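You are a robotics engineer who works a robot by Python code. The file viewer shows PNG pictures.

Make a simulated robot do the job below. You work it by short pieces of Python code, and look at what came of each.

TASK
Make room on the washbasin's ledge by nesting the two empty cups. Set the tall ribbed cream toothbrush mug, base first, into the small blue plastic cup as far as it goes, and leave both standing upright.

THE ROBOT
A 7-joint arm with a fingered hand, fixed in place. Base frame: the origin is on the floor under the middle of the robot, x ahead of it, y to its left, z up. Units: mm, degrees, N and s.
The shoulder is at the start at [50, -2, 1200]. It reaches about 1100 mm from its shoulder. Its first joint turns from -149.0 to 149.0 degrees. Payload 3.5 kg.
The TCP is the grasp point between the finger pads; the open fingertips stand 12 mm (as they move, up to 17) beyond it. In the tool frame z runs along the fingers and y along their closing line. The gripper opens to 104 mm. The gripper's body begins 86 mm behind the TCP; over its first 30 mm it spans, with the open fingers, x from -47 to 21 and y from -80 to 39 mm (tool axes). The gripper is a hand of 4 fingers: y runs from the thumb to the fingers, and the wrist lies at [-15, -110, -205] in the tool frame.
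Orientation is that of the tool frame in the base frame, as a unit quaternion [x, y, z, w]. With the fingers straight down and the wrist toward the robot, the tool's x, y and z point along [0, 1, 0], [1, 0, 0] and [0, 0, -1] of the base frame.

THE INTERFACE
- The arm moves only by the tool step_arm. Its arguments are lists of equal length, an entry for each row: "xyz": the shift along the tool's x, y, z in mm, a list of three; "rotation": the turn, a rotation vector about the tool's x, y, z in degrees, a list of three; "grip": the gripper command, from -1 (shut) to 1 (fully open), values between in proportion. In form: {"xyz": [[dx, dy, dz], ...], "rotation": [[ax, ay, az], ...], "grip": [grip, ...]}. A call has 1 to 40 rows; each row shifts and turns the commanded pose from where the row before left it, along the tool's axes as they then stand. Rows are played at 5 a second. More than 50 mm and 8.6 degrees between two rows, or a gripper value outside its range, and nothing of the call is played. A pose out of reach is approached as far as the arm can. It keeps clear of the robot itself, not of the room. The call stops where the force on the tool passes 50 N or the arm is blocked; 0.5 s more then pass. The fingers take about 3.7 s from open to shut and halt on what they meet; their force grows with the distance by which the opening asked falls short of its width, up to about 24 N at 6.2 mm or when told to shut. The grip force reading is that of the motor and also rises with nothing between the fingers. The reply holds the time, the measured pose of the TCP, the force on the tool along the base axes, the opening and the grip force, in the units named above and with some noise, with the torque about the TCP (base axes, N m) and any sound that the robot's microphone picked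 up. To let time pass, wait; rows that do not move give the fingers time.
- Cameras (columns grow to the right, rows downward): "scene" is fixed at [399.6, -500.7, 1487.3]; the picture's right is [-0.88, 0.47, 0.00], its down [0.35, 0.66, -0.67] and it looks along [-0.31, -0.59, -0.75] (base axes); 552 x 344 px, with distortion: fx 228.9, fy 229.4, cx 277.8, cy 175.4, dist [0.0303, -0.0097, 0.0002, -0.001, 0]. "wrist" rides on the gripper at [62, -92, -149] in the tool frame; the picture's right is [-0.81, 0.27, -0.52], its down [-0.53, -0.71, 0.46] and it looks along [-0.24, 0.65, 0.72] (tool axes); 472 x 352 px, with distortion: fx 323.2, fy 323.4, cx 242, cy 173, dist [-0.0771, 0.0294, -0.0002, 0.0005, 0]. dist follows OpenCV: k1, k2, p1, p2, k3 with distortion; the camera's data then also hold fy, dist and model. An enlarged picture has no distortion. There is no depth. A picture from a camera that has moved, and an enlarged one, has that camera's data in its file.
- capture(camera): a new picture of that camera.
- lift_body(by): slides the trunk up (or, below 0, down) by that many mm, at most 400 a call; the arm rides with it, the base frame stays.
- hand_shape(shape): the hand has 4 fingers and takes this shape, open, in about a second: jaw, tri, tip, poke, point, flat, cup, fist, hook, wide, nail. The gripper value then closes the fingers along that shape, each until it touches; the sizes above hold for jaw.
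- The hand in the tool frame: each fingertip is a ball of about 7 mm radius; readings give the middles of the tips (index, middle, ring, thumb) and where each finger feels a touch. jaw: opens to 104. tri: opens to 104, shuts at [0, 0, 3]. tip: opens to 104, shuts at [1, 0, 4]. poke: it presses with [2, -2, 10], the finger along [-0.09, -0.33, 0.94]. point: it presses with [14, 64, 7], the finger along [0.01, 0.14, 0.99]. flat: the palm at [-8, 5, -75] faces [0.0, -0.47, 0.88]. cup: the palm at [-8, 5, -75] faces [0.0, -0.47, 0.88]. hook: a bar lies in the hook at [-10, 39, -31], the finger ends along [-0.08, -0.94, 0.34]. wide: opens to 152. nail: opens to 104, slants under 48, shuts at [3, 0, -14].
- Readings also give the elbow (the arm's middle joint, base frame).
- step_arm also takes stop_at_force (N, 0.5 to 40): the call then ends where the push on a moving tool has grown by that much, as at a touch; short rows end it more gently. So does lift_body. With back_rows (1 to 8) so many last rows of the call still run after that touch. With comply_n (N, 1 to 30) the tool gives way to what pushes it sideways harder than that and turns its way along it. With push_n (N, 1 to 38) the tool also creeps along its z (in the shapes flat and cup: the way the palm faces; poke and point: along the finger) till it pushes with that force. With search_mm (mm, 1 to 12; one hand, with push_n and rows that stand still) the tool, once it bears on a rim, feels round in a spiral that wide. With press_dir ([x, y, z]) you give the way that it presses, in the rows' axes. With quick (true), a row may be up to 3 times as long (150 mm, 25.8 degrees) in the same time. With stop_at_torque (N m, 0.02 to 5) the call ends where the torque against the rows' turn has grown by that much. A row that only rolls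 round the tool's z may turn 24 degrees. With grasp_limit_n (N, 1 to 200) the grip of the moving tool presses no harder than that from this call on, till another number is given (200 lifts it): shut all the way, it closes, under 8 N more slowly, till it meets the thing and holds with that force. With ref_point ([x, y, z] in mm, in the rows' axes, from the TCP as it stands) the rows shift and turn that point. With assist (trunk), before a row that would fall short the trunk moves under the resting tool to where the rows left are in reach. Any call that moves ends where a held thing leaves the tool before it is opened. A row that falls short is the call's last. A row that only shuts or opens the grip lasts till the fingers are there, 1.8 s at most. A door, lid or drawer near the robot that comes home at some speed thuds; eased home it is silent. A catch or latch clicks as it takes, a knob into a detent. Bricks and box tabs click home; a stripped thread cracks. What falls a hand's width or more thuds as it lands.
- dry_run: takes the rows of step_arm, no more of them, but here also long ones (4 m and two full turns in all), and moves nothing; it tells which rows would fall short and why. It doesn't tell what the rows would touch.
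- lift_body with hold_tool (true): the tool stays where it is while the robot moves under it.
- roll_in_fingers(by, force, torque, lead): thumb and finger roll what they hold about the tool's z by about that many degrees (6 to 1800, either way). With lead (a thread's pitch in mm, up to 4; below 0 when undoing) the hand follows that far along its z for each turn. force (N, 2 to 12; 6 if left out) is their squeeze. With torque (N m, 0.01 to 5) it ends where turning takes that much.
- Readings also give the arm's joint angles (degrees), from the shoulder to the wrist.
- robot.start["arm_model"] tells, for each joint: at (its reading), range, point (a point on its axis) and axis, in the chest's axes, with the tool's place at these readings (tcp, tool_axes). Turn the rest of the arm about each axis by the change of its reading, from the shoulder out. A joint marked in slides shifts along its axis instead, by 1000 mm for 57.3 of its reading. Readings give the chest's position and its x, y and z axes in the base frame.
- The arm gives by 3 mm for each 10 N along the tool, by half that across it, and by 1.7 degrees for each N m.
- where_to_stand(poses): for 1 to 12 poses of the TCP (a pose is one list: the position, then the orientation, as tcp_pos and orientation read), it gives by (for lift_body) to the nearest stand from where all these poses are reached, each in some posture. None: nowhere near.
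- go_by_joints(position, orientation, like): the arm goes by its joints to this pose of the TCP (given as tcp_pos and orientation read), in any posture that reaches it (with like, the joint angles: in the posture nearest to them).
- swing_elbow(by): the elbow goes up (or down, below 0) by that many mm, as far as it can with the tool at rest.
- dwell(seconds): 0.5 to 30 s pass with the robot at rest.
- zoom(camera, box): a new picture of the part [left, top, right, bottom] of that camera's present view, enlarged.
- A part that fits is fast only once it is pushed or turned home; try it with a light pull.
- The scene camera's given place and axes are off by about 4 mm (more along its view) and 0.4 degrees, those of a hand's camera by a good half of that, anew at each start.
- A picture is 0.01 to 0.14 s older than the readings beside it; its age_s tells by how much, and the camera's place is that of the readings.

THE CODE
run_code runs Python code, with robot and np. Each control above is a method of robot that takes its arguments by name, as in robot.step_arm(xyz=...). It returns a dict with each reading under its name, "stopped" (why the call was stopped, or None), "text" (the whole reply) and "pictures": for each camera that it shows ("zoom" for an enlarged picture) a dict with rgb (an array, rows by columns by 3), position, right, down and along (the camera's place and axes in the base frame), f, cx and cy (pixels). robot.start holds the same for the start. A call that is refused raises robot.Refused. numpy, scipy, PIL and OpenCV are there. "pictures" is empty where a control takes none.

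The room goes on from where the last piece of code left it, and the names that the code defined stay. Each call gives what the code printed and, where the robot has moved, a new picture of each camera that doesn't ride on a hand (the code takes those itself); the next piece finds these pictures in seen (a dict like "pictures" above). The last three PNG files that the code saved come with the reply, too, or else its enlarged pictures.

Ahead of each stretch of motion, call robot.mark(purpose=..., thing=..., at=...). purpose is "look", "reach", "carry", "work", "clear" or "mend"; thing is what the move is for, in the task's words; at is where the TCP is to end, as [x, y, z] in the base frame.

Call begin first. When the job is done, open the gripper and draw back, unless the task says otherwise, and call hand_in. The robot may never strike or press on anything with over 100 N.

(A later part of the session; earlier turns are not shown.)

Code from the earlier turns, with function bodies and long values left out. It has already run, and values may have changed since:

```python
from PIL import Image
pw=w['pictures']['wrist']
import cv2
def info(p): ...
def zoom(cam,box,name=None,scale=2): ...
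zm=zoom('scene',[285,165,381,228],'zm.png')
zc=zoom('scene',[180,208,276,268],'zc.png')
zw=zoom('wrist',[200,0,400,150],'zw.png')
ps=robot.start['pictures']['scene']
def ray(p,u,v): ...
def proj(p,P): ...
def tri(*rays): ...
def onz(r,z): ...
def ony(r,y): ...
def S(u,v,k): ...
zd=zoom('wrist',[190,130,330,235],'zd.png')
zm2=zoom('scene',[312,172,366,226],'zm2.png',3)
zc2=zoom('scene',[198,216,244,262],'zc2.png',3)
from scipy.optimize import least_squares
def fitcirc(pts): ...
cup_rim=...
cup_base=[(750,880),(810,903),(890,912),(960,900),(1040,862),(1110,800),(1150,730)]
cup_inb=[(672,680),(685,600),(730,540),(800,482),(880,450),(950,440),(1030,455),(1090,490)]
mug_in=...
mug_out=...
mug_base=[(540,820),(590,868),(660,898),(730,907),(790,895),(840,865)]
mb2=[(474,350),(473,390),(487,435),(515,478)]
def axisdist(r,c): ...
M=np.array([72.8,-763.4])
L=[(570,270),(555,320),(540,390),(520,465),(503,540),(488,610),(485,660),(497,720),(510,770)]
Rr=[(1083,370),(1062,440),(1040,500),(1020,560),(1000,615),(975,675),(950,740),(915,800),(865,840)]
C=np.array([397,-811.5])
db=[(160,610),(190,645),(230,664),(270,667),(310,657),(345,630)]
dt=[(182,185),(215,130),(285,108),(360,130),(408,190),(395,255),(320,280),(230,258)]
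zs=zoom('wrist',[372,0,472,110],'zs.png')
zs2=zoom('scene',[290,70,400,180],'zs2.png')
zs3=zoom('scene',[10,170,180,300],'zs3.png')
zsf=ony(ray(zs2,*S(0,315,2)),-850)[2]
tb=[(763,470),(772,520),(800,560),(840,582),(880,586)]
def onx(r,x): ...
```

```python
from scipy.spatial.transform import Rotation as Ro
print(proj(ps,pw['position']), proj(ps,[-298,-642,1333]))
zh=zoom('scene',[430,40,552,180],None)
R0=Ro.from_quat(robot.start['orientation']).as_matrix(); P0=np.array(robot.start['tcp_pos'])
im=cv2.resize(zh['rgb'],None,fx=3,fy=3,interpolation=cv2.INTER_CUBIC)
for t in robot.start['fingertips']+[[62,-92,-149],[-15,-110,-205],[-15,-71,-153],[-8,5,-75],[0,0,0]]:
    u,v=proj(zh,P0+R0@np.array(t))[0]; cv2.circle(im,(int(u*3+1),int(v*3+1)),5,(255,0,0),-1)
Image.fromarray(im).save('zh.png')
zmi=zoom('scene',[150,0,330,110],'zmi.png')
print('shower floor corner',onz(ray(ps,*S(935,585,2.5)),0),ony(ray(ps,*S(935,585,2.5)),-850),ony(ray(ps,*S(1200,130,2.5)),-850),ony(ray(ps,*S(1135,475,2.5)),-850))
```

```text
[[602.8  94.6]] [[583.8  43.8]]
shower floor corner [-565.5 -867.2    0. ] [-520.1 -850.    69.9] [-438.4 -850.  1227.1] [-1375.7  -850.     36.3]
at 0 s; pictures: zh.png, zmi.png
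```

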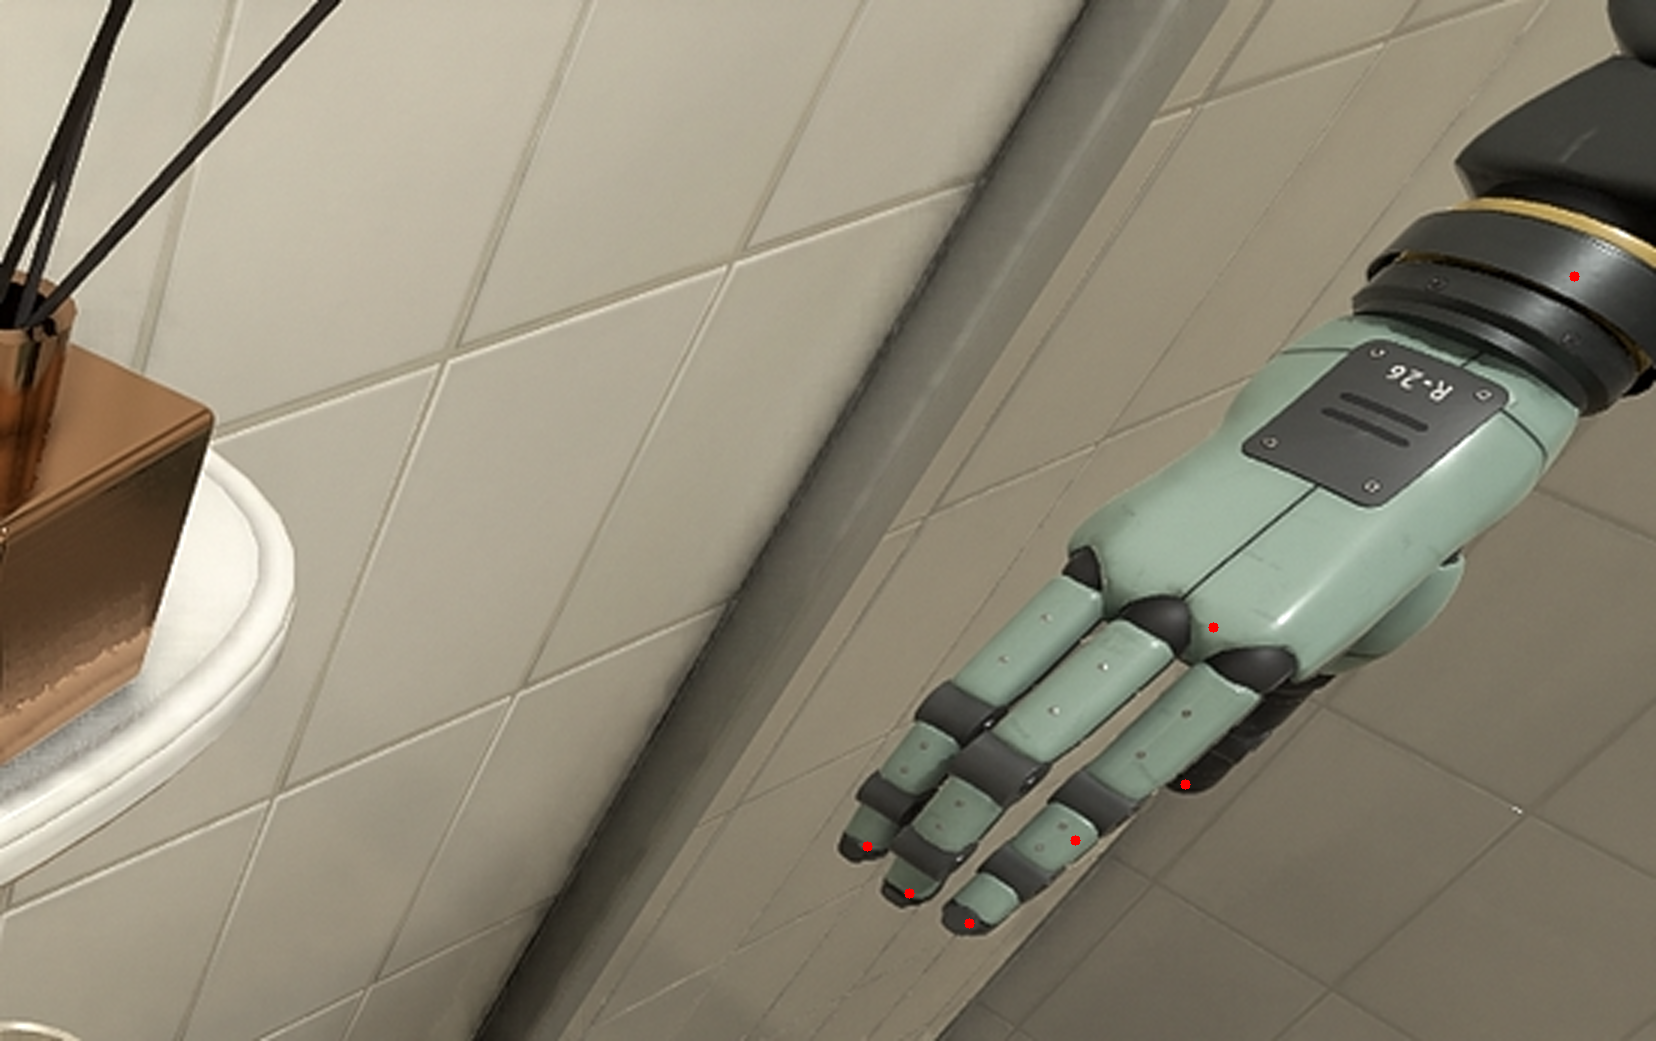

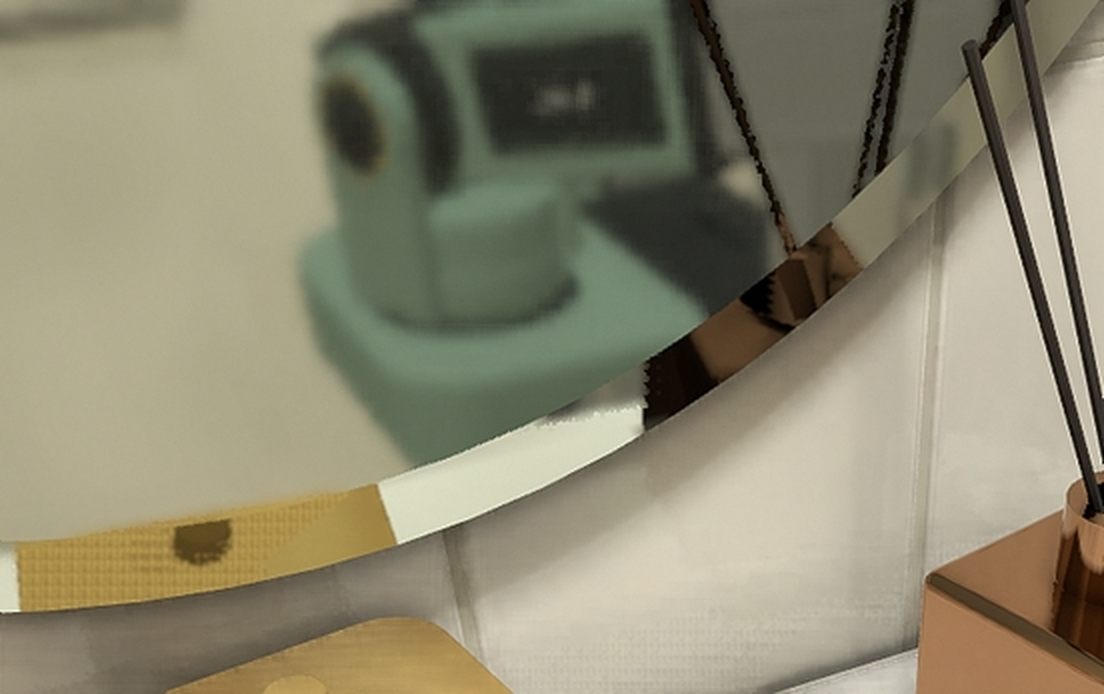

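```python
def Rtool(th,psi,up=False):
    th,psi=np.radians([th,psi])
    z=np.array([-np.sin(psi)*np.cos(th),-np.cos(psi)*np.cos(th),-np.sin(th)])
    y=np.array([np.cos(psi),-np.sin(psi),0])*(-1 if up else 1)
    return np.stack([np.cross(y,z),y,z],1)
def chain(name,pts,n=5):
    out=[]
    for a,b in zip(pts[:-1],pts[1:]):
        for t in np.linspace(0,1,n): out.append((name,np.array(a)*(1-t)+np.array(b)*t))
    return out
def handmodel(op):
    h=op/2+7; d=h-59
    o=[]
    o+=chain('index',[(13,30,-68,11),(10,52+d*.4,-36,9.5),(8,58+d*.8,-13,8.5),(6,h,3,7.5)])
    o+=chain('middle',[(-12,33,-68,11),(-12,62+d*.4,-38,9.5),(-11,65+d*.8,-13,8.5),(-11,h,4,7.5)])
    o+=chain('ring',[(-36,30,-70,11),(-33,54+d*.4,-39,9.5),(-30,60+d*.8,-16,8.5),(-28,h,0,7.5)])
    o+=chain('thumb',[(2,-33,-92,20),(0,-48+d*.4,-55,14),(0,-57+d*.75,-24,10),(0,-h,2,8)])
    for x in (-28,-12,3): o+=chain('palm',[(x,20,-80,19),(x,-25,-103,20),(x,-55,-125,22)])
    o+=chain('wrist',[(-15,-62,-141,40),(-15,-71,-153,44),(-15,-110,-205,46)])
    o+=chain('cam',[(20,-85,-160,14),(64,-98,-156,22)])
    return [n for n,_ in o],np.array([p for _,p in o])
def dcaps(P,a,b,r):
    a,b=np.array(a,float),np.array(b,float); t=np.clip((P-a)@(b-a)/((b-a)@(b-a)),0,1)
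    return np.linalg.norm(P-a-t[:,None]*(b-a),axis=1)-r
def dcyl(P,c,r,z0,z1):
    q=np.stack([np.linalg.norm(P[:,:2]-c,axis=1)-r,np.maximum(z0-P[:,2],P[:,2]-z1)],1)
    return np.linalg.norm(np.maximum(q,0),axis=1)+np.minimum(q.max(1),0)
def dbox(P,lo,hi):
    q=np.maximum(np.array(lo)-P,P-np.array(hi)); return np.linalg.norm(np.maximum(q,0),axis=1)+np.minimum(q.max(1),0)
def obst(P):
    return {'wall':P[:,1]+850,'shelf':dbox(P,[45,-850,1195],[605,-692,1400]),'ledge':dbox(P,[20,-850,0],[630,-290,893]),
     'tap':np.minimum.reduce([dcaps(P,[325,-763,893],[325,-747,1014],28),dcaps(P,[326,-750,1030],[326,-690,1047],12),dcaps(P,[326,-740,965],[326,-637,982],18)]),
     'disp':np.minimum.reduce([dcyl(P,[154.7,-781.4],31,893,1000),dcyl(P,[154.7,-782],16,1000,1057),dcaps(P,[155,-781,1047],[180,-742,1042],5)]),
     'green':dcyl(P,[572,-811],22,893,1052),'glass':P[:,0]+435}
def clear(P,R,op):
    n,H=handmodel(op); W=P+H[:,:3]@R.T
    o=obst(W); res={}
    for k,d in o.items():
        d=d-H[:,3]; i=d.argmin(); res[k]=(round(float(d[i])),n[i])
    return res
def short(c,lim=30): return {k:v for k,v in c.items() if v[0]<lim}
for up in (False,True):
  out=[]
  for th in range(10,41,5):
    for psi in range(-30,46,5):
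      for dep in (22,30):
        R=Rtool(th,psi,up); f=R[:2,2]/np.linalg.norm(R[:2,2])
        xy=C-f*(4 if not up else -2)
        a=clear(np.array([*xy,1080-dep]),R,71); b=clear(np.array([*xy,1048-dep]),R,92)
        out.append((min(v[0] for v in list(a.values())+list(b.values())),th,psi,dep,short(a),short(b)))
  out.sort(key=lambda t:-t[0])
  print(up); [print(o) for o in out[:14]]
```

```text
False
(3, 30, 5, 22, {'wall': (17, 'ring'), 'shelf': (5, 'wrist'), 'tap': (28, 'thumb')}, {'wall': (16, 'ring'), 'tap': (3, 'thumb')})
(2, 30, 10, 22, {'wall': (14, 'ring'), 'shelf': (7, 'wrist'), 'tap': (25, 'thumb')}, {'wall': (12, 'ring'), 'tap': (2, 'thumb')})
(1, 30, 0, 22, {'wall': (21, 'ring'), 'shelf': (1, 'wrist')}, {'wall': (21, 'ring'), 'shelf': (28, 'wrist'), 'tap': (4, 'thumb')})
(1, 30, 15, 22, {'wall': (10, 'ring'), 'shelf': (9, 'wrist'), 'tap': (23, 'thumb')}, {'wall': (8, 'ring'), 'tap': (1, 'thumb')})
(1, 30, 20, 22, {'wall': (7, 'ring'), 'shelf': (10, 'wrist'), 'tap': (23, 'thumb')}, {'wall': (3, 'ring'), 'tap': (1, 'thumb')})
(0, 10, 30, 22, {'wall': (8, 'middle'), 'tap': (17, 'thumb')}, {'wall': (3, 'middle'), 'tap': (0, 'thumb')})
(0, 15, 30, 22, {'wall': (7, 'ring'), 'tap': (19, 'thumb')}, {'wall': (2, 'ring'), 'tap': (0, 'thumb')})
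(0, 20, 30, 22, {'wall': (5, 'ring'), 'tap': (20, 'thumb')}, {'wall': (0, 'ring'), 'tap': (1, 'thumb')})
(0, 25, 5, 22, {'wall': (19, 'ring'), 'shelf': (19, 'wrist'), 'tap': (25, 'thumb')}, {'wall': (19, 'ring'), 'tap': (0, 'thumb')})
(0, 25, 10, 22, {'wall': (16, 'ring'), 'shelf': (21, 'wrist'), 'tap': (23, 'thumb')}, {'wall': (14, 'ring'), 'tap': (0, 'thumb')})
(0, 25, 15, 22, {'wall': (12, 'ring'), 'shelf': (22, 'wrist'), 'tap': (21, 'thumb')}, {'wall': (10, 'ring'), 'tap': (0, 'thumb')})
(0, 25, 25, 22, {'wall': (6, 'ring'), 'shelf': (24, 'wrist'), 'tap': (21, 'thumb')}, {'wall': (2, 'ring'), 'tap': (0, 'thumb')})
(0, 30, 25, 22, {'wall': (4, 'ring'), 'shelf': (11, 'wrist'), 'tap': (23, 'thumb')}, {'wall': (0, 'ring'), 'tap': (1, 'thumb')})
(-1, 10, 35, 22, {'wall': (5, 'middle'), 'tap': (19, 'thumb')}, {'wall': (-1, 'middle'), 'tap': (3, 'thumb')})
True
(-1, 20, 30, 22, {'wall': (6, 'thumb'), 'shelf': (2, 'cam'), 'tap': (16, 'ring')}, {'wall': (1, 'thumb'), 'tap': (-1, 'middle')})
(-2, 10, 30, 22, {'wall': (6, 'thumb'), 'shelf': (25, 'cam'), 'tap': (14, 'ring')}, {'wall': (1, 'thumb'), 'tap': (-2, 'middle')})
(-2, 15, 30, 22, {'wall': (6, 'thumb'), 'shelf': (13, 'cam'), 'tap': (15, 'ring')}, {'wall': (1, 'thumb'), 'tap': (-2, 'middle')})
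(-2, 15, 30, 30, {'wall': (6, 'thumb'), 'shelf': (21, 'cam'), 'tap': (13, 'ring')}, {'wall': (1, 'thumb'), 'tap': (-2, 'middle')})
(-2, 20, 30, 30, {'wall': (6, 'thumb'), 'shelf': (10, 'cam'), 'tap': (13, 'ring')}, {'wall': (1, 'thumb'), 'tap': (-2, 'middle')})
(-2, 25, 30, 30, {'wall': (6, 'thumb'), 'shelf': (-1, 'cam'), 'tap': (14, 'ring')}, {'wall': (1, 'thumb'), 'tap': (-2, 'middle')})
(-3, 10, 30, 30, {'wall': (6, 'thumb'), 'tap': (12, 'ring')}, {'wall': (1, 'thumb'), 'tap': (-3, 'middle')})
(-3, 10, 35, 22, {'wall': (3, 'thumb'), 'shelf': (25, 'cam'), 'tap': (16, 'ring'), 'green': (24, 'wrist')}, {'wall': (-3, 'thumb'), 'tap': (-1, 'middle'), 'green': (22, 'wrist')})
(-3, 10, 35, 30, {'wall': (3, 'thumb'), 'tap': (14, 'ring'), 'green': (23, 'wrist')}, {'wall': (-3, 'thumb'), 'tap': (-1, 'middle'), 'green': (22, 'wrist')})
(-3, 15, 25, 22, {'wall': (9, 'thumb'), 'shelf': (13, 'cam'), 'tap': (13, 'ring')}, {'wall': (5, 'thumb'), 'tap': (-3, 'middle')})
(-3, 15, 35, 22, {'wall': (3, 'thumb'), 'shelf': (13, 'cam'), 'tap': (17, 'ring'), 'green': (28, 'wrist')}, {'wall': (-3, 'thumb'), 'tap': (0, 'middle'), 'green': (21, 'wrist')})
(-3, 15, 35, 30, {'wall': (3, 'thumb'), 'shelf': (21, 'cam'), 'tap': (15, 'ring'), 'green': (25, 'wrist')}, {'wall': (-3, 'thumb'), 'tap': (-1, 'middle'), 'green': (21, 'wrist')})
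(-3, 20, 25, 22, {'wall': (9, 'thumb'), 'shelf': (2, 'cam'), 'tap': (14, 'ring')}, {'wall': (5, 'thumb'), 'tap': (-3, 'middle')})
(-3, 20, 35, 22, {'wall': (3, 'thumb'), 'shelf': (2, 'cam'), 'tap': (18, 'ring')}, {'wall': (-3, 'thumb'), 'tap': (0, 'middle'), 'green': (21, 'wrist')})
at 0 s; pictures: none, as the robot has not moved
```

```python
zt=zoom('scene',[236,212,290,262],'zt.png',3)
zt2=zoom('wrist',[285,20,365,110],'zt2.png',3)
for u,v in [(470,5),(520,125),(620,300),(700,415),(805,535),(940,665)]:
    r=ray(zs,*S(u,v,2)); print('low',[onz(r,z) for z in (1190,1200,1210)])
for u,v in [(600,0),(700,170),(800,290),(940,460)]:
    r=ray(zs,*S(u,v,2)); print('crease',[onz(r,z) for z in (1222,1226,1230)])
print('scene crease',[onz(ray(zs2,*S(u,v,2)),1226) for u,v in [(725,350),(660,405),(560,475),(440,550),(300,620)]])
for z in (1200,1210): print('scene low',[onz(ray(zs2,*S(u,v,2)),z) for u,v in [(722,385),(690,430),(620,485),(500,560),(380,622),(250,688)]])
```

```text
low [array([ 286.7, -751. , 1190. ]), array([ 221.9, -729.7, 1200. ]), array([ 157.1, -708.4, 1210. ])]
low [array([ 228.2, -760.8, 1190. ]), array([ 170.1, -738.4, 1200. ]), array([ 112., -716., 1210.])]
low [array([ 173.5, -784.6, 1190. ]), array([ 121.6, -759.4, 1200. ]), array([  69.7, -734.3, 1210. ])]
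low [array([ 149.5, -804.9, 1190. ]), array([ 100.4, -777.5, 1200. ]), array([  51.3, -750. , 1210. ])]
low [array([ 137.7, -835.6, 1190. ]), array([  89.9, -804.6, 1200. ]), array([  42.1, -773.7, 1210. ])]
low [array([ 136.9, -880.6, 1190. ]), array([  89.3, -844.5, 1200. ]), array([  41.6, -808.4, 1210. ])]
crease [array([ 174.4, -731.4, 1222. ]), array([ 141.7, -719.4, 1226. ]), array([ 108.9, -707.4, 1230. ])]
crease [array([ 120.7, -748.3, 1222. ]), array([  91.8, -735.1, 1226. ]), array([  62.9, -721.9, 1230. ])]
crease [array([ 107. , -772.3, 1222. ]), array([  79.1, -757.3, 1226. ]), array([  51.2, -742.3, 1230. ])]
crease [array([  87. , -804.6, 1222. ]), array([  60.5, -787.3, 1226. ]), array([  34., -770., 1230.])]
scene crease [array([  72.5, -733.8, 1226. ]), array([ 107.7, -722.8, 1226. ]), array([ 152.7, -712.3, 1226. ]), array([ 199.2, -703.7, 1226. ]), array([ 244.8, -699.7, 1226. ])]
scene low [array([  54.1, -743.4, 1200. ]), array([  78.9, -731. , 1200. ]), array([ 115.3, -721.3, 1200. ]), array([ 166.8, -712.5, 1200. ]), array([ 210.6, -708.5, 1200. ]), array([ 254.2, -704.9, 1200. ])]
scene low [array([  66.1, -734.9, 1210. ]), array([  90.1, -723. , 1210. ]), array([ 125.2, -713.7, 1210. ]), array([ 174.9, -705.2, 1210. ]), array([ 217.2, -701.3, 1210. ]), array([ 259.3, -697.8, 1210. ])]
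at 0 s; pictures: zt.png, zt2.png
```

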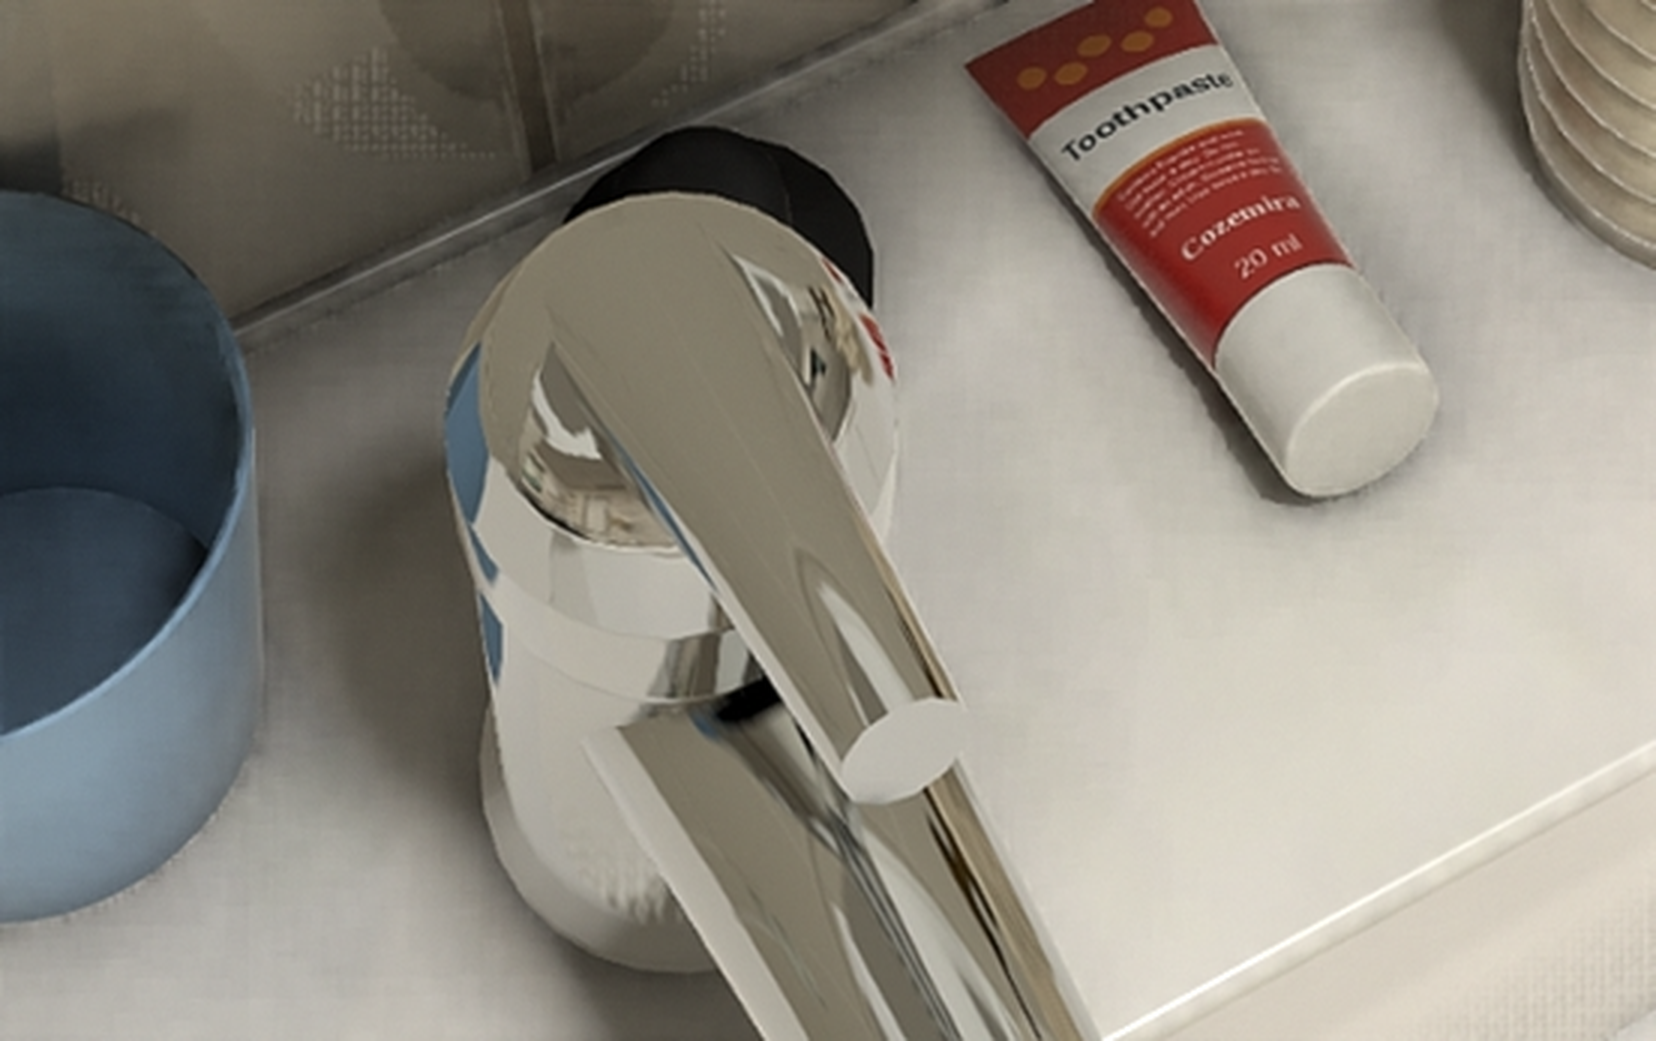

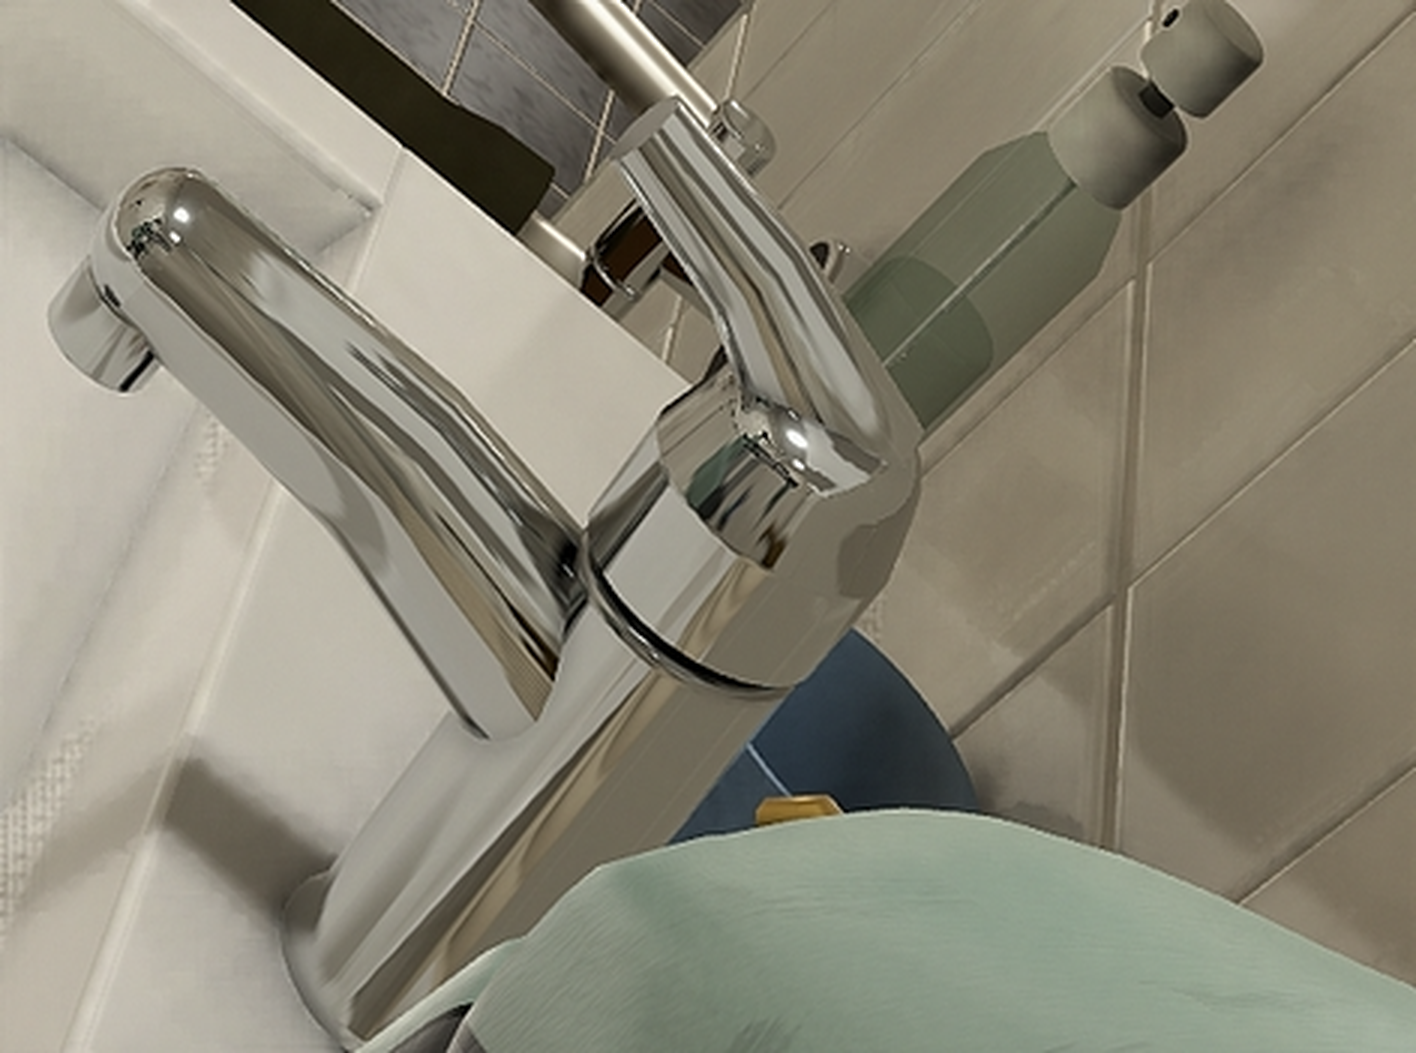

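```python
for u,v in [(680,100),(805,250),(885,365),(920,440),(918,510),(890,580),(840,640),(795,688),(740,755),(680,835),(585,530),(660,410),(720,355),(725,330),(670,245),(612,160),(450,712),(335,865)]:
    print((u,v),onx(ray(zt2,*S(u,v,3)),326))
cr2=[(855,632),(900,672),(940,725),(965,770),(975,805)]
for z in (950,955,960,965):
    a=[onz(ray(zt2,*S(u,v,3)),z) for u,v in cr2]; c,_=fitcirc([onz(ray(zc2,*S(u,v,3)),z) for u,v in cup_rim])
    print(z,c,[round(np.linalg.norm(p[:2]-c[:2])-c[2],1) for p in a],[round(np.linalg.norm(onz(ray(zt2,*S(u,v,3)),z)[:2]-c[:2])-c[2],1) for u,v in [(750,745),(785,793)]])
for z in (995,1005,1015): print(z,fitcirc([onz(ray(zt,*S(u,v,3)),z) for u,v in [(445,420),(470,520),(540,595),(660,637),(730,630),(880,500),(900,420)]]))
for z in (1015,1025,1035): print(z,fitcirc([onz(ray(zt,*S(u,v,3)),z) for u,v in [(480,370),(520,265),(600,205),(690,192),(780,222),(840,290),(520,485),(600,540)]]))
```

```text
(680, 100) [ 326.  -685.2 1055.3]
(805, 250) [ 326.  -717.2 1050.4]
(885, 365) [ 326.  -740.6 1044.9]
(920, 440) [ 326.  -754.2 1039.4]
(918, 510) [ 326.  -763.  1030.4]
(890, 580) [ 326.  -768.8 1018.3]
(840, 640) [ 326.  -770.6 1004.7]
(795, 688) [ 326.  -771.5  992.9]
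(740, 755) [ 326.  -773.8  976.8]
(680, 835) [ 326.  -777.4  957.4]
(585, 530) [ 326.  -723.6  990.9]
(660, 410) [ 326.  -718.3 1015.4]
(720, 355) [ 326.  -719.2 1028.8]
(725, 330) [ 326.  -716.8 1032.5]
(670, 245) [ 326.  -700.1 1037.2]
(612, 160) [ 326.  -683.5 1041.5]
(450, 712) [ 326.  -729.4  948.1]
(335, 865) [ 326.  -734.6  908.5]
950 [ 397.2 -815.8   38.3] [np.float64(19.5), np.float64(20.0), np.float64(17.2), np.float64(14.2), np.float64(9.9)] [np.float64(-14.0), np.float64(-17.3)]
955 [ 397.2 -812.9   37.9] [np.float64(8.7), np.float64(9.1), np.float64(7.3), np.float64(5.5), np.float64(2.8)] [np.float64(-7.1), np.float64(-7.6)]
960 [ 397.3 -809.9   37.6] [np.float64(-2.2), np.float64(-1.6), np.float64(-2.2), np.float64(-1.9), np.float64(-2.4)] [np.float64(1.4), np.float64(2.4)]
965 [ 397.3 -807.    37.2] [np.float64(-13.0), np.float64(-12.2), np.float64(-10.5), np.float64(-7.3), np.float64(-4.7)] [np.float64(10.7), np.float64(12.7)]
995 (array([ 322.6, -755.3,   25.4]), np.float64(0.6355690424486511))
1005 (array([ 324.1, -750.1,   24.9]), np.float64(0.6226588438061533))
1015 (array([ 325.7, -744.9,   24.4]), np.float64(0.6097486453576302))
1015 (array([ 323.5, -751.8,   21. ]), np.float64(0.6599799930076244))
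1025 (array([ 325.1, -746.5,   20.5]), np.float64(0.6460062490826637))
1035 (array([ 326.7, -741.2,   20.1]), np.float64(0.6320325053104803))
at 0 s; pictures: none, as the robot has not moved
```

```python
def fit_rz(p,pts,c,k):
    rs=[ray(p,*S(u,v,k)) for u,v in pts]
    f=lambda q:[np.linalg.norm(onz(r,q[1])[:2]-c)-q[0] for r in rs]
    r=least_squares(f,[35,920]); return r.x,np.abs(r.fun).max()
print(fit_rz(zm2,[(487,660),(510,745),(560,805),(640,850),(730,866),(800,858),(860,838),(915,795),(945,745)],M,3))
print(fit_rz(zm2,[(492,620),(520,700),(570,760),(650,808),(750,826),(820,817),(880,795),(940,740)],M,3))
C=np.array([397.2,-810.5])
def obst(P):
    return {'wall':P[:,1]+850,'shelf':dbox(P,[45,-850,1205],[605,-693,1400]),'ledge':dbox(P,[20,-850,0],[630,-290,893]),
     'tap':np.minimum.reduce([dcaps(P,[324.5,-760,893],[325.5,-745,1017],25),dcaps(P,[326,-745,1033],[326,-690,1046],11),dcaps(P,[326,-740,965],[326,-637,982],18)]),
     'disp':np.minimum.reduce([dcyl(P,[154.7,-781.4],31,893,1000),dcyl(P,[154.7,-782],16,1000,1057),dcaps(P,[155,-781,1047],[180,-742,1042],5)]),
     'green':dcyl(P,[572,-811],22,893,1052),'glass':P[:,0]+435}
_hm=handmodel
TRI=False
def handmodel(op):
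    n,H=_hm(op)
    if TRI:
        keep=[i for i,a in enumerate(n) if a!='ring']; ex=chain('ring',[(-36,30,-70,11),(-32,20,-26,9.5),(-28,-5,-32,9),(-25,-5,-52,8)])
        n=[n[i] for i in keep]+[a for a,_ in ex]; H=np.vstack([H[keep],[p for _,p in ex]])
    return n,H
def Rt(th,psi,rho): return Rtool(th,psi)@Ro.from_euler('z',-rho,degrees=True).as_matrix()
tips=np.array([[6,43,3.5],[-11,43,4],[-28,43,0],[0,-43,2.5]])
for TRI in (False,True):
  out=[]
  for th in range(10,36,5):
    for psi in range(-15,36,5):
      for rho in ((0,3) if TRI else (0,5,10)):
        R=Rt(th,psi,rho); f=R[:2,2]/np.linalg.norm(R[:2,2]); hz=(tips@R.T)[:,2]
        dep=(hz[1] if TRI else hz[2])+7
        xy=C-f*3
        a=clear(np.array([*xy,1085-dep]),R,71); b=clear(np.array([*xy,1046-dep]),R,88)
        out.append((min(v[0] for v in list(a.values())+list(b.values())),th,psi,rho,round(dep),hz-dep,short(a),short(b)))
  out.sort(key=lambda t:-t[0])
  print(TRI); [print(o) for o in out[:10]]
```

```text
(array([ 35.1, 915.6]), np.float64(0.9998346241490808))
(array([ 34.9, 926.5]), np.float64(0.8739224400544217))
False
(6, 25, 5, 10, 25, array([-38.8, -23.9,  -7. , -19.5]), {'wall': (22, 'ring'), 'shelf': (13, 'wrist')}, {'wall': (22, 'ring'), 'tap': (6, 'thumb')})
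(6, 25, 10, 10, 25, array([-38.8, -23.9,  -7. , -19.5]), {'wall': (18, 'ring'), 'shelf': (16, 'wrist')}, {'wall': (18, 'ring'), 'tap': (6, 'thumb')})
(6, 25, 15, 10, 25, array([-38.8, -23.9,  -7. , -19.5]), {'wall': (15, 'ring'), 'shelf': (18, 'wrist')}, {'wall': (13, 'ring'), 'tap': (6, 'thumb')})
(5, 25, 0, 10, 25, array([-38.8, -23.9,  -7. , -19.5]), {'wall': (26, 'ring'), 'shelf': (10, 'wrist')}, {'wall': (27, 'ring'), 'tap': (5, 'palm')})
(5, 25, 20, 10, 25, array([-38.8, -23.9,  -7. , -19.5]), {'wall': (11, 'ring'), 'shelf': (19, 'wrist')}, {'wall': (9, 'ring'), 'tap': (5, 'thumb')})
(5, 30, 20, 10, 24, array([-37.7, -23.5,  -7. , -19.2]), {'wall': (9, 'ring'), 'shelf': (5, 'wrist')}, {'wall': (7, 'ring'), 'tap': (7, 'thumb')})
(4, 25, 25, 10, 25, array([-38.8, -23.9,  -7. , -19.5]), {'wall': (7, 'ring'), 'shelf': (19, 'wrist')}, {'wall': (4, 'ring'), 'tap': (5, 'thumb')})
(3, 15, 30, 10, 26, array([-40.2, -24.2,  -7. , -19.9]), {'wall': (7, 'ring')}, {'wall': (3, 'ring'), 'tap': (3, 'thumb')})
(3, 20, 10, 10, 26, array([-39.7, -24.1,  -7. , -19.7]), {'wall': (20, 'ring')}, {'wall': (19, 'ring'), 'tap': (3, 'thumb')})
(3, 20, 15, 10, 26, array([-39.7, -24.1,  -7. , -19.7]), {'wall': (16, 'ring')}, {'wall': (14, 'ring'), 'tap': (3, 'thumb')})
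True
(9, 25, 0, 3, 13, array([-22.2,  -7. ,  10.1, -12.2]), {'wall': (28, 'middle'), 'shelf': (9, 'wrist')}, {'wall': (28, 'middle'), 'tap': (9, 'thumb')})
(9, 25, 5, 3, 13, array([-22.2,  -7. ,  10.1, -12.2]), {'wall': (24, 'middle'), 'shelf': (12, 'wrist')}, {'wall': (23, 'middle'), 'tap': (9, 'thumb')})
(8, 25, 10, 3, 13, array([-22.2,  -7. ,  10.1, -12.2]), {'wall': (20, 'middle'), 'shelf': (14, 'wrist')}, {'wall': (19, 'middle'), 'tap': (8, 'thumb')})
(8, 25, 15, 3, 13, array([-22.2,  -7. ,  10.1, -12.2]), {'wall': (17, 'middle'), 'shelf': (16, 'wrist')}, {'wall': (15, 'middle'), 'tap': (8, 'thumb')})
(7, 25, 20, 3, 13, array([-22.2,  -7. ,  10.1, -12.2]), {'wall': (13, 'middle'), 'shelf': (17, 'wrist')}, {'wall': (10, 'middle'), 'tap': (7, 'thumb')})
(6, 25, 25, 3, 13, array([-22.2,  -7. ,  10.1, -12.2]), {'wall': (10, 'middle'), 'shelf': (17, 'wrist')}, {'wall': (6, 'middle'), 'tap': (7, 'thumb')})
(6, 30, 10, 0, 15, array([-21.5,  -7. ,   9.7, -15.8]), {'wall': (19, 'middle'), 'shelf': (6, 'wrist')}, {'wall': (17, 'middle'), 'tap': (7, 'thumb')})
(6, 30, 15, 0, 15, array([-21.5,  -7. ,   9.7, -15.8]), {'wall': (15, 'middle'), 'shelf': (7, 'wrist')}, {'wall': (13, 'middle'), 'tap': (6, 'thumb')})
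(5, 20, 5, 3, 14, array([-22.8,  -7. ,  10.3, -12.6]), {'wall': (25, 'middle'), 'shelf': (26, 'wrist')}, {'wall': (24, 'middle'), 'tap': (5, 'thumb')})
(5, 20, 10, 3, 14, array([-22.8,  -7. ,  10.3, -12.6]), {'wall': (21, 'middle'), 'shelf': (28, 'wrist')}, {'wall': (20, 'middle'), 'tap': (5, 'thumb')})
at 0 s; pictures: none, as the robot has not moved
```

```python
TRI=False
TH,RHO=25,11
for psi in (-25,-30,-35,-40,-45,-50,-55):
    R=Rt(TH,psi,RHO); f=R[:2,2]/np.linalg.norm(R[:2,2])
    print(psi,short(clear(np.array([*(M-3*f),1009-24.5]),R,104),45),short(clear(np.array([*(M-3*f),1009-24.5]),R,92),45))
from scipy.interpolate import CubicSpline, PchipInterpolator
def path(Ps,Rs,vmm=30,vdeg=6,ease=True,n=None):
    Ps=np.array(Ps,float); R0_=Ro.from_matrix(Rs[0])
    rv=np.array([(R0_.inv()*Ro.from_matrix(R)).as_rotvec() for R in Rs])
    seg=np.maximum(np.linalg.norm(np.diff(Ps,axis=0),axis=1)/vmm,np.degrees(np.linalg.norm(np.diff(rv,axis=0),axis=1))/vdeg)
    t=np.r_[0,np.cumsum(seg)]
    sp=PchipInterpolator(t,np.c_[Ps,rv])
    if n is None: n=int(np.ceil(t[-1]))+(2 if ease else 0)
    w=np.ones(n)
    if ease and n>=4: w[0]=w[-1]=.35; w[1]=w[-2]=.75
    s=np.r_[0,np.cumsum(w)]/w.sum()*t[-1]
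    q=sp(s); return [(a[:3],(R0_*Ro.from_rotvec(a[3:])).as_matrix()) for a in q]
def rows(ps_,g):
    xyz=[];rot=[]
    for (Pa,Ra),(Pb,Rb) in zip(ps_[:-1],ps_[1:]):
        xyz.append((Ra.T@(Pb-Pa)).round(3).tolist()); rot.append(np.degrees(Ro.from_matrix(Ra.T@Rb).as_rotvec()).round(4).tolist())
    g=[float(g)]*len(xyz) if np.isscalar(g) else [float(a) for a in g]
    return dict(xyz=xyz,rotation=rot,grip=g)
PSI=-42
Rg=Rt(TH,PSI,RHO); fg=np.r_[Rg[:2,2]/np.linalg.norm(Rg[:2,2]),0]
Pg=np.array([*M,1009-24.5])-3*fg
Ppre=Pg-75*Rg[:,2]
print(Pg,Ppre)
p1=path([P0,Ppre],[R0,Rg])
for P,R in p1: print(P,short(clear(P,R,104),70))
print(robot.dry_run(**rows(p1,1))['text'])
Rp=Rt(TH,10,RHO)
allp=[(P0,R0),(Ppre,Rg),(Pg,Rg),(Pg+[0,15,25],Rg),(np.array([130,-655,1070.]),Rt(TH,-28,RHO)),(np.array([300,-620,1112.]),Rt(TH,-5,RHO)),(np.array([410,-670,1100.]),Rp),(np.array([398,-807,1060.]),Rp),(np.array([398,-807,1015.]),Rp)]
print(robot.dry_run(**rows(allp,1))['text'])
```

```text
-25 {'disp': (9, 'ring')} {'disp': (9, 'ring')}
-30 {'disp': (14, 'ring')} {'disp': (14, 'ring')}
-35 {'wall': (42, 'thumb'), 'disp': (20, 'ring')} {'disp': (19, 'ring')}
-40 {'wall': (39, 'thumb'), 'disp': (25, 'ring')} {'wall': (43, 'thumb'), 'disp': (24, 'ring')}
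-45 {'wall': (35, 'thumb'), 'disp': (31, 'ring')} {'wall': (40, 'thumb'), 'disp': (29, 'ring')}
-50 {'wall': (32, 'thumb'), 'disp': (36, 'ring')} {'wall': (37, 'thumb'), 'disp': (34, 'ring')}
-55 {'wall': (29, 'thumb'), 'disp': (41, 'ring')} {'wall': (34, 'thumb'), 'disp': (39, 'ring')}
[  70.8 -761.2  984.5] [  25.3 -710.7 1016.2]
[-188.2 -626.9 1128.5] {}
[-182.9 -629.  1125.7] {}
[-171.7 -633.4 1119.8] {}
[-156.6 -639.3 1111.9] {}
[-141.6 -645.2 1104. ] {}
[-126.6 -651.1 1096.1] {}
[-111.5 -657.  1088.2] {}
[ -96.5 -662.9 1080.3] {}
[ -81.4 -668.8 1072.3] {}
[ -66.4 -674.7 1064.4] {}
[ -51.4 -680.6 1056.5] {}
[ -36.3 -686.5 1048.6] {}
[ -21.3 -692.4 1040.7] {}
[  -6.3 -698.3 1032.8] {}
[   8.8 -704.2 1024.9] {}
[  20.  -708.6 1019. ] {}
[  25.3 -710.7 1016.2] {}
would fall short: row 14, 15, 16 (row 14: joint 7 at its end (1 is at the shoulder); short by 9.0 mm and 3.0 degrees; another posture of the arm reaches the last pose; with assist the robot looks for a place from which the rows are in reach)
fingertips at the last pose, as now bent (base frame): [[65.0, -670.0, 998.0], [73.0, -673.0, 1013.0], [78.0, -673.0, 1030.0], [-12.0, -754.0, 1025.0]]
would fall short: row 1, 2, 3, 4 (row 1: joint 7 at its end (1 is at the shoulder); short by 29.0 mm and 10.0 degrees; another posture of the arm reaches the last pose; with assist the robot looks for a place from which the rows are in reach)
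fingertips at the last pose, as now bent (base frame): [[455.0, -812.0, 997.0], [458.0, -820.0, 1012.0], [460.0, -824.0, 1028.0], [341.0, -803.0, 1023.0]]
at 0 s; pictures: scene
```

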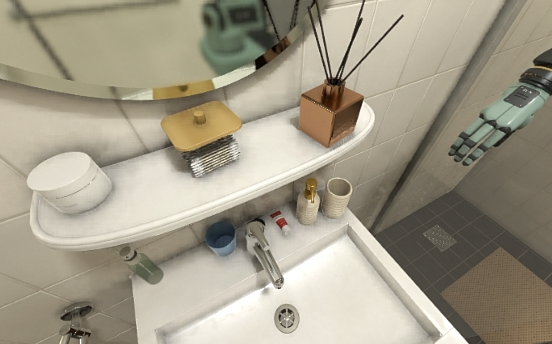

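```python
am=robot.start['arm_model']
Cp=np.array(robot.start['chest position']); Ca=np.array(robot.start['chest axes']).T
def fk(q,dz=0):
    T=np.eye(4)
    for i in range(7):
        a=np.array(am['axis'][i]); a/=np.linalg.norm(a); p=np.array(am['point'][i]); d=np.radians(q[i]-am['at'][i]); E=np.eye(4)
        if am['slides'][i]: E[:3,3]=a*d*1000
        else:
            E[:3,:3]=Ro.from_rotvec(a*d).as_matrix(); E[:3,3]=p-E[:3,:3]@p
        T=T@E
    P=T[:3,:3]@am['tcp']+T[:3,3]; R=T[:3,:3]@np.array(am['tool_axes']).T
    return Cp+Ca@P+[0,0,dz], Ca@R
def ik(P,R,q0,dz=0):
    def f(q):
        p,r=fk(q,dz); return np.r_[p-P,200*Ro.from_matrix(r.T@R).as_rotvec(),.1*(q[2]-q[3])]
    return least_squares(f,q0).x
q0=np.array(robot.start['joint angles']); print(fk(q0))
for dz in (0,-100,-200):
  for qs in (q0,q0*[1,1,1,1,1,-1,1]+[0,0,0,0,-180,0,180]):
    q=qs; print('dz',dz)
    for a,b in zip(allp[:-1],allp[1:]):
        for P,R in path([a[0],b[0]],[a[1],b[1]],n=4): q=ik(P,R,q,dz)
        print(b[0],q)
```

```text
(array([-187. , -625.2, 1126.1]), array([[ 0.,  1., -0.],
       [ 1., -0., -0.],
       [-0., -0., -1.]]))
dz 0
[  25.3 -710.7 1016.2] [ 108.4   84.7    8.3    8.3   62.6  -97.9 -182.5]
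[  70.8 -761.2  984.5] [ 103.7   82.5    9.5    9.5   63.1  -92.8 -182.4]
[  70.8 -746.2 1009.5] [ 104.    84.3    9.     9.    63.2  -93.9 -180.8]
[ 130. -655. 1070.] [  99.6   89.     4.6    4.6   63.5  -79.4 -168.5]
[ 300. -620. 1112.] [  74.1   93.8    2.2    2.2   42.6  -42.  -131.4]
[ 410. -670. 1100.] [ 59.3  92.    4.6   4.6   0.9 -28.2 -83.6]
[ 398. -807. 1060.] [ 66.1  88.3   7.9   7.9  15.4 -25.5 -99.7]
[ 398. -807. 1015.] [  66.1   84.5    8.     8.    17.8  -21.8 -102.4]
dz 0
[  25.3 -710.7 1016.2] [ 108.4   84.7    8.3    8.3 -117.4   98.    -2.5]
[  70.8 -761.2  984.5] [ 103.7   82.5    9.5    9.5 -116.9   92.8   -2.4]
[  70.8 -746.2 1009.5] [ 104.    84.3    9.     9.  -116.8   93.9   -0.8]
[ 130. -655. 1070.] [  99.6   89.     4.6    4.6 -116.5   79.5   11.5]
[ 300. -620. 1112.] [  74.1   93.8    2.2    2.2 -137.4   42.    48.6]
[ 410. -670. 1100.] [  59.3   92.     4.6    4.6 -179.    28.2   96.4]
[ 398. -807. 1060.] [  66.1   88.3    7.9    7.9 -164.6   25.5   80.2]
[ 398. -807. 1015.] [  66.1   84.5    8.     8.  -162.1   21.9   77.5]
dz -100
[  25.3 -710.7 1016.2] [ 108.4   93.     8.3    8.3   63.8 -101.7 -175. ]
[  70.8 -761.2  984.5] [ 103.7   90.3    9.3    9.3   63.7  -96.3 -175.3]
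[  70.8 -746.2 1009.5] [ 104.    92.4    8.9    8.9   63.9  -97.5 -173.6]
[ 130. -655. 1070.] [  99.6   99.1    4.8    4.8   62.2  -84.1 -159.3]
[ 300. -620. 1112.] [  74.1  105.5    2.7    2.7   35.6  -51.  -121.2]
[ 410. -670. 1100.] [ 59.3 102.1   5.    5.    0.7 -38.3 -83.3]
[ 398. -807. 1060.] [ 66.1  96.7   8.1   8.1  11.8 -33.7 -95.7]
[ 398. -807. 1015.] [ 66.1  92.9   8.    8.   13.2 -30.  -97.2]
dz -100
[  25.3 -710.7 1016.2] [ 108.4   93.     8.3    8.3 -116.2  101.7    5. ]
[  70.8 -761.2  984.5] [ 103.7   90.3    9.3    9.3 -116.3   96.4    4.7]
[  70.8 -746.2 1009.5] [ 104.    92.4    8.9    8.9 -116.1   97.5    6.4]
[ 130. -655. 1070.] [  99.6   99.1    4.8    4.8 -117.8   84.1   20.6]
[ 300. -620. 1112.] [  74.1  105.5    2.7    2.7 -144.4   51.1   58.7]
[ 410. -670. 1100.] [  59.3  102.1    5.     5.  -179.3   38.3   96.6]
[ 398. -807. 1060.] [  66.1   96.7    8.1    8.1 -168.1   33.7   84.3]
[ 398. -807. 1015.] [  66.1   92.9    8.     8.  -166.8   30.    82.7]
dz -200
[  25.3 -710.7 1016.2] [ 108.4  101.2    8.6    8.6   65.6 -105.2 -167.4]
[  70.8 -761.2  984.5] [ 103.7   98.2    9.5    9.5   64.7  -99.8 -168.2]
[  70.8 -746.2 1009.5] [ 104.   100.3    9.2    9.2   65.  -100.9 -166.3]
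[ 130. -655. 1070.] [  99.6  108.7    5.5    5.5   61.7  -88.6 -150.9]
[ 300. -620. 1112.] [  74.1  116.     3.7    3.7   31.6  -59.8 -114.2]
[ 410. -670. 1100.] [ 59.3 111.4   5.8   5.8   0.6 -47.6 -83.2]
[ 398. -807. 1060.] [ 66.1 104.9   8.6   8.6   9.9 -41.7 -93.2]
[ 398. -807. 1015.] [ 66.1 101.3   8.3   8.3  10.6 -38.1 -94.2]
dz -200
[  25.3 -710.7 1016.2] [ 108.4  101.2    8.6    8.6 -114.4  105.2   12.6]
[  70.8 -761.2  984.5] [ 103.7   98.2    9.5    9.5 -115.3   99.8   11.8]
[  70.8 -746.2 1009.5] [ 104.   100.3    9.2    9.2 -115.   100.9   13.7]
[ 130. -655. 1070.] [  99.6  108.7    5.5    5.5 -118.3   88.6   29.1]
[ 300. -620. 1112.] [  74.1  116.     3.7    3.7 -148.4   59.8   65.8]
[ 410. -670. 1100.] [  59.3  111.4    5.8    5.8 -179.4   47.6   96.8]
[ 398. -807. 1060.] [  66.1  104.9    8.6    8.6 -170.1   41.7   86.8]
[ 398. -807. 1015.] [  66.1  101.3    8.3    8.3 -169.3   38.1   85.8]
at 0 s; pictures: none, as the robot has not moved
```

```python
for dz in (-110,-130,-150):
  for psi in (-30,-34,-38):
    R=Rt(TH,psi,RHO); f=np.r_[R[:2,2]/np.linalg.norm(R[:2,2]),0]; P=np.array([*M,984.5])-3*f
    print(dz,psi,ik(P,R,[104,90,9,9,63,-96,-170],dz),ik(P-75*f+[0,0,12],R,[104,90,9,9,63,-96,-170],dz))
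```

```text
-110 -30 [ 103.1   91.2    8.1    8.1   63.6  -85.4 -169. ] [ 107.8   92.4    6.6    6.6   63.8  -90.2 -170. ]
-110 -34 [ 103.4   91.2    8.5    8.5   63.8  -89.3 -170.9] [ 108.3   92.3    7.1    7.1   63.9  -94.2 -172. ]
-110 -38 [ 103.6   91.2    8.9    8.9   63.8  -93.  -172.7] [ 108.7   92.3    7.6    7.6   63.8  -98.  -174. ]
-130 -30 [ 103.1   92.9    8.1    8.1   63.5  -86.2 -167.5] [ 107.8   94.2    6.6    6.6   63.8  -91.  -168.3]
-130 -34 [ 103.4   92.8    8.5    8.5   63.8  -90.  -169.4] [ 108.3   94.1    7.1    7.1   64.   -94.9 -170.4]
-130 -38 [ 103.6   92.8    8.9    8.9   63.9  -93.7 -171.3] [ 108.7   94.     7.7    7.7   64.1  -98.8 -172.4]
-150 -30 [ 103.1   94.6    8.1    8.1   63.4  -86.9 -166. ] [ 107.8   96.     6.7    6.7   63.8  -91.8 -166.7]
-150 -34 [ 103.4   94.5    8.5    8.5   63.8  -90.7 -167.9] [ 108.3   95.8    7.2    7.2   64.2  -95.7 -168.8]
-150 -38 [ 103.6   94.4    8.9    8.9   64.   -94.4 -169.8] [ 108.7   95.7    7.7    7.7   64.3  -99.5 -170.9]
at 0 s; pictures: none, as the robot has not moved
```

```python
def pose(r): return np.array(r['tcp_pos']),Ro.from_quat(r['orientation']).as_matrix()
PSI=-33
Rg=Rt(TH,PSI,RHO); fg=np.r_[Rg[:2,2]/np.linalg.norm(Rg[:2,2]),0]
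Pg=np.array([*M,984.5])-3*fg
Ppre=Pg-70*fg+[0,0,2]
robot.mark(purpose='reach',thing='tall ribbed cream toothbrush mug',at=Pg.round(1).tolist())
r=robot.lift_body(by=-140); print(r['text'])
P,R=pose(r)
p1=path([P,Ppre-40*fg+[-25,0,0],Ppre],[R,(Ro.from_matrix(R)*Ro.from_rotvec(.87*Ro.from_matrix(R.T@Rg).as_rotvec())).as_matrix(),Rg])
def mugclear(P,R,op):
    n,H=handmodel(op); W=P+H[:,:3]@R.T; d=dcyl(W,M,36,893,1010)-H[:,3]; return round(d.min()),n[d.argmin()]
for a,b in p1: print(a,short(clear(a,b,104),60),mugclear(a,b,104))
d=robot.dry_run(**rows(p1,1)); print(d['text'])
```

```text
time_s: 2.3
tcp_pos: [-187.7, -625.6, 987.9]
orientation: [0.707, 0.707, 0.0, 0.0]
contact_force: [-0.8, 0.2, 0.0]
torque: [-0.02, -0.02, 0.02]
opening: 103.6
gripper_force: 0.0
shape: jaw
fingertips: [[6.1, 58.0, 2.6], [-11.0, 59.3, 4.3], [-27.9, 59.0, -0.6], [0.0, -59.1, 1.8]]
joint angles: [118.5, 100.2, 10.9, 8.5, 35.7, -115.0, -107.3]
elbow: [-249.6, -553.4, 1175.8]
trunk travel left (down, up): [-545.0, 165.0]
chest position: [-2.4, -3.0, 1064.7]
chest axes: [[1.0, 0.0, 0.0019], [0.0, 1.0, 0.0001], [-0.0019, -0.0001, 1.0]]
[-187.7 -625.6  987.9] {} (183, 'ring')
[-185.  -625.6  987.8] {} (181, 'ring')
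[-178.6 -626.   987.7] {} (177, 'ring')
[-168.8 -627.   987.5] {} (170, 'ring')
[-157.6 -628.6  987.3] {} (162, 'ring')
[-145.1 -630.8  987.1] {} (152, 'ring')
[-131.5 -633.5  987. ] {} (143, 'ring')
[-116.9 -636.9  986.9] {} (132, 'ring')
[-101.4 -640.8  986.8] {} (122, 'ring')
[ -85.1 -645.3  986.7] {} (112, 'ring')
[ -68.1 -650.3  986.6] {} (102, 'ring')
[ -50.5 -655.8  986.5] {} (92, 'ring')
[ -32.5 -661.9  986.5] {} (83, 'ring')
[ -14.1 -668.5  986.5] {} (76, 'ring')
[   6.9 -681.4  986.5] {} (64, 'ring')
[  24.7 -695.6  986.5] {} (52, 'ring')
[  33.  -702.2  986.5] {} (44, 'thumb')
every row is in reach
fingertips at the last pose, as now bent (base frame): [[78.0, -669.0, 969.0], [86.0, -673.0, 983.0], [91.0, -674.0, 1000.0], [-11.0, -740.0, 995.0]]
at 2 s; pictures: scene
```

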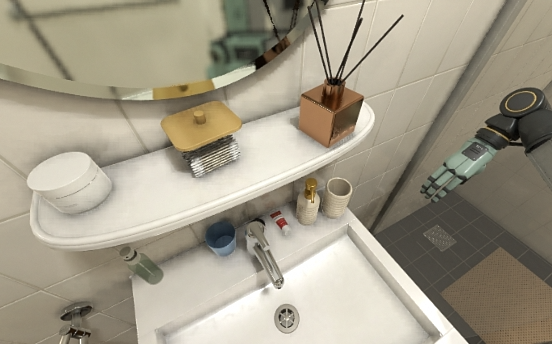

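```python
def wrist(name=None,k=2):
    p=robot.capture(camera='wrist')['pictures']['wrist']
    if name:
        im=Image.fromarray(p['rgb']); im.resize((im.width*k,im.height*k),Image.LANCZOS).save(name)
    return p
w1=wrist('w1.png')
r=robot.step_arm(**rows(p1,1)); print(r['text'])
Pc,Rc=p1[-1]
P,R=pose(r); print(P-Pc,np.degrees(Ro.from_matrix(Rc.T@R).as_rotvec()))
w2=wrist('w2.png',3)
zh=zoom('scene',[300,130,460,250],'zh.png')
```

```text
time_s: 6.7
tcp_pos: [34.2, -701.2, 985.4]
orientation: [0.33, 0.776, -0.3, 0.446]
contact_force: [-0.3, -0.1, 0.5]
torque: [-0.01, 0.0, 0.0]
opening: 103.6
gripper_force: 0.2
shape: jaw
fingertips: [[6.1, 58.0, 2.6], [-11.0, 59.3, 4.3], [-27.9, 59.0, -0.6], [0.0, -59.1, 1.8]]
joint angles: [107.7, 93.7, 8.2, 5.9, 63.8, -93.3, -170.1]
elbow: [-116.7, -517.2, 1098.5]
joints allow a turn about the tool's z of: [160.0, 0.0]
trunk travel left (down, up): [-545.0, 165.0]
chest position: [-2.1, -2.9, 1064.7]
chest axes: [[1.0, 0.0, 0.0016], [0.0, 1.0, 0.0001], [-0.0016, -0.0001, 1.0]]
[ 1.2  1.  -1.1] [-0.  -0.   0.1]
at 7 s; pictures: scene, w1.png, w2.png, zh.png
```

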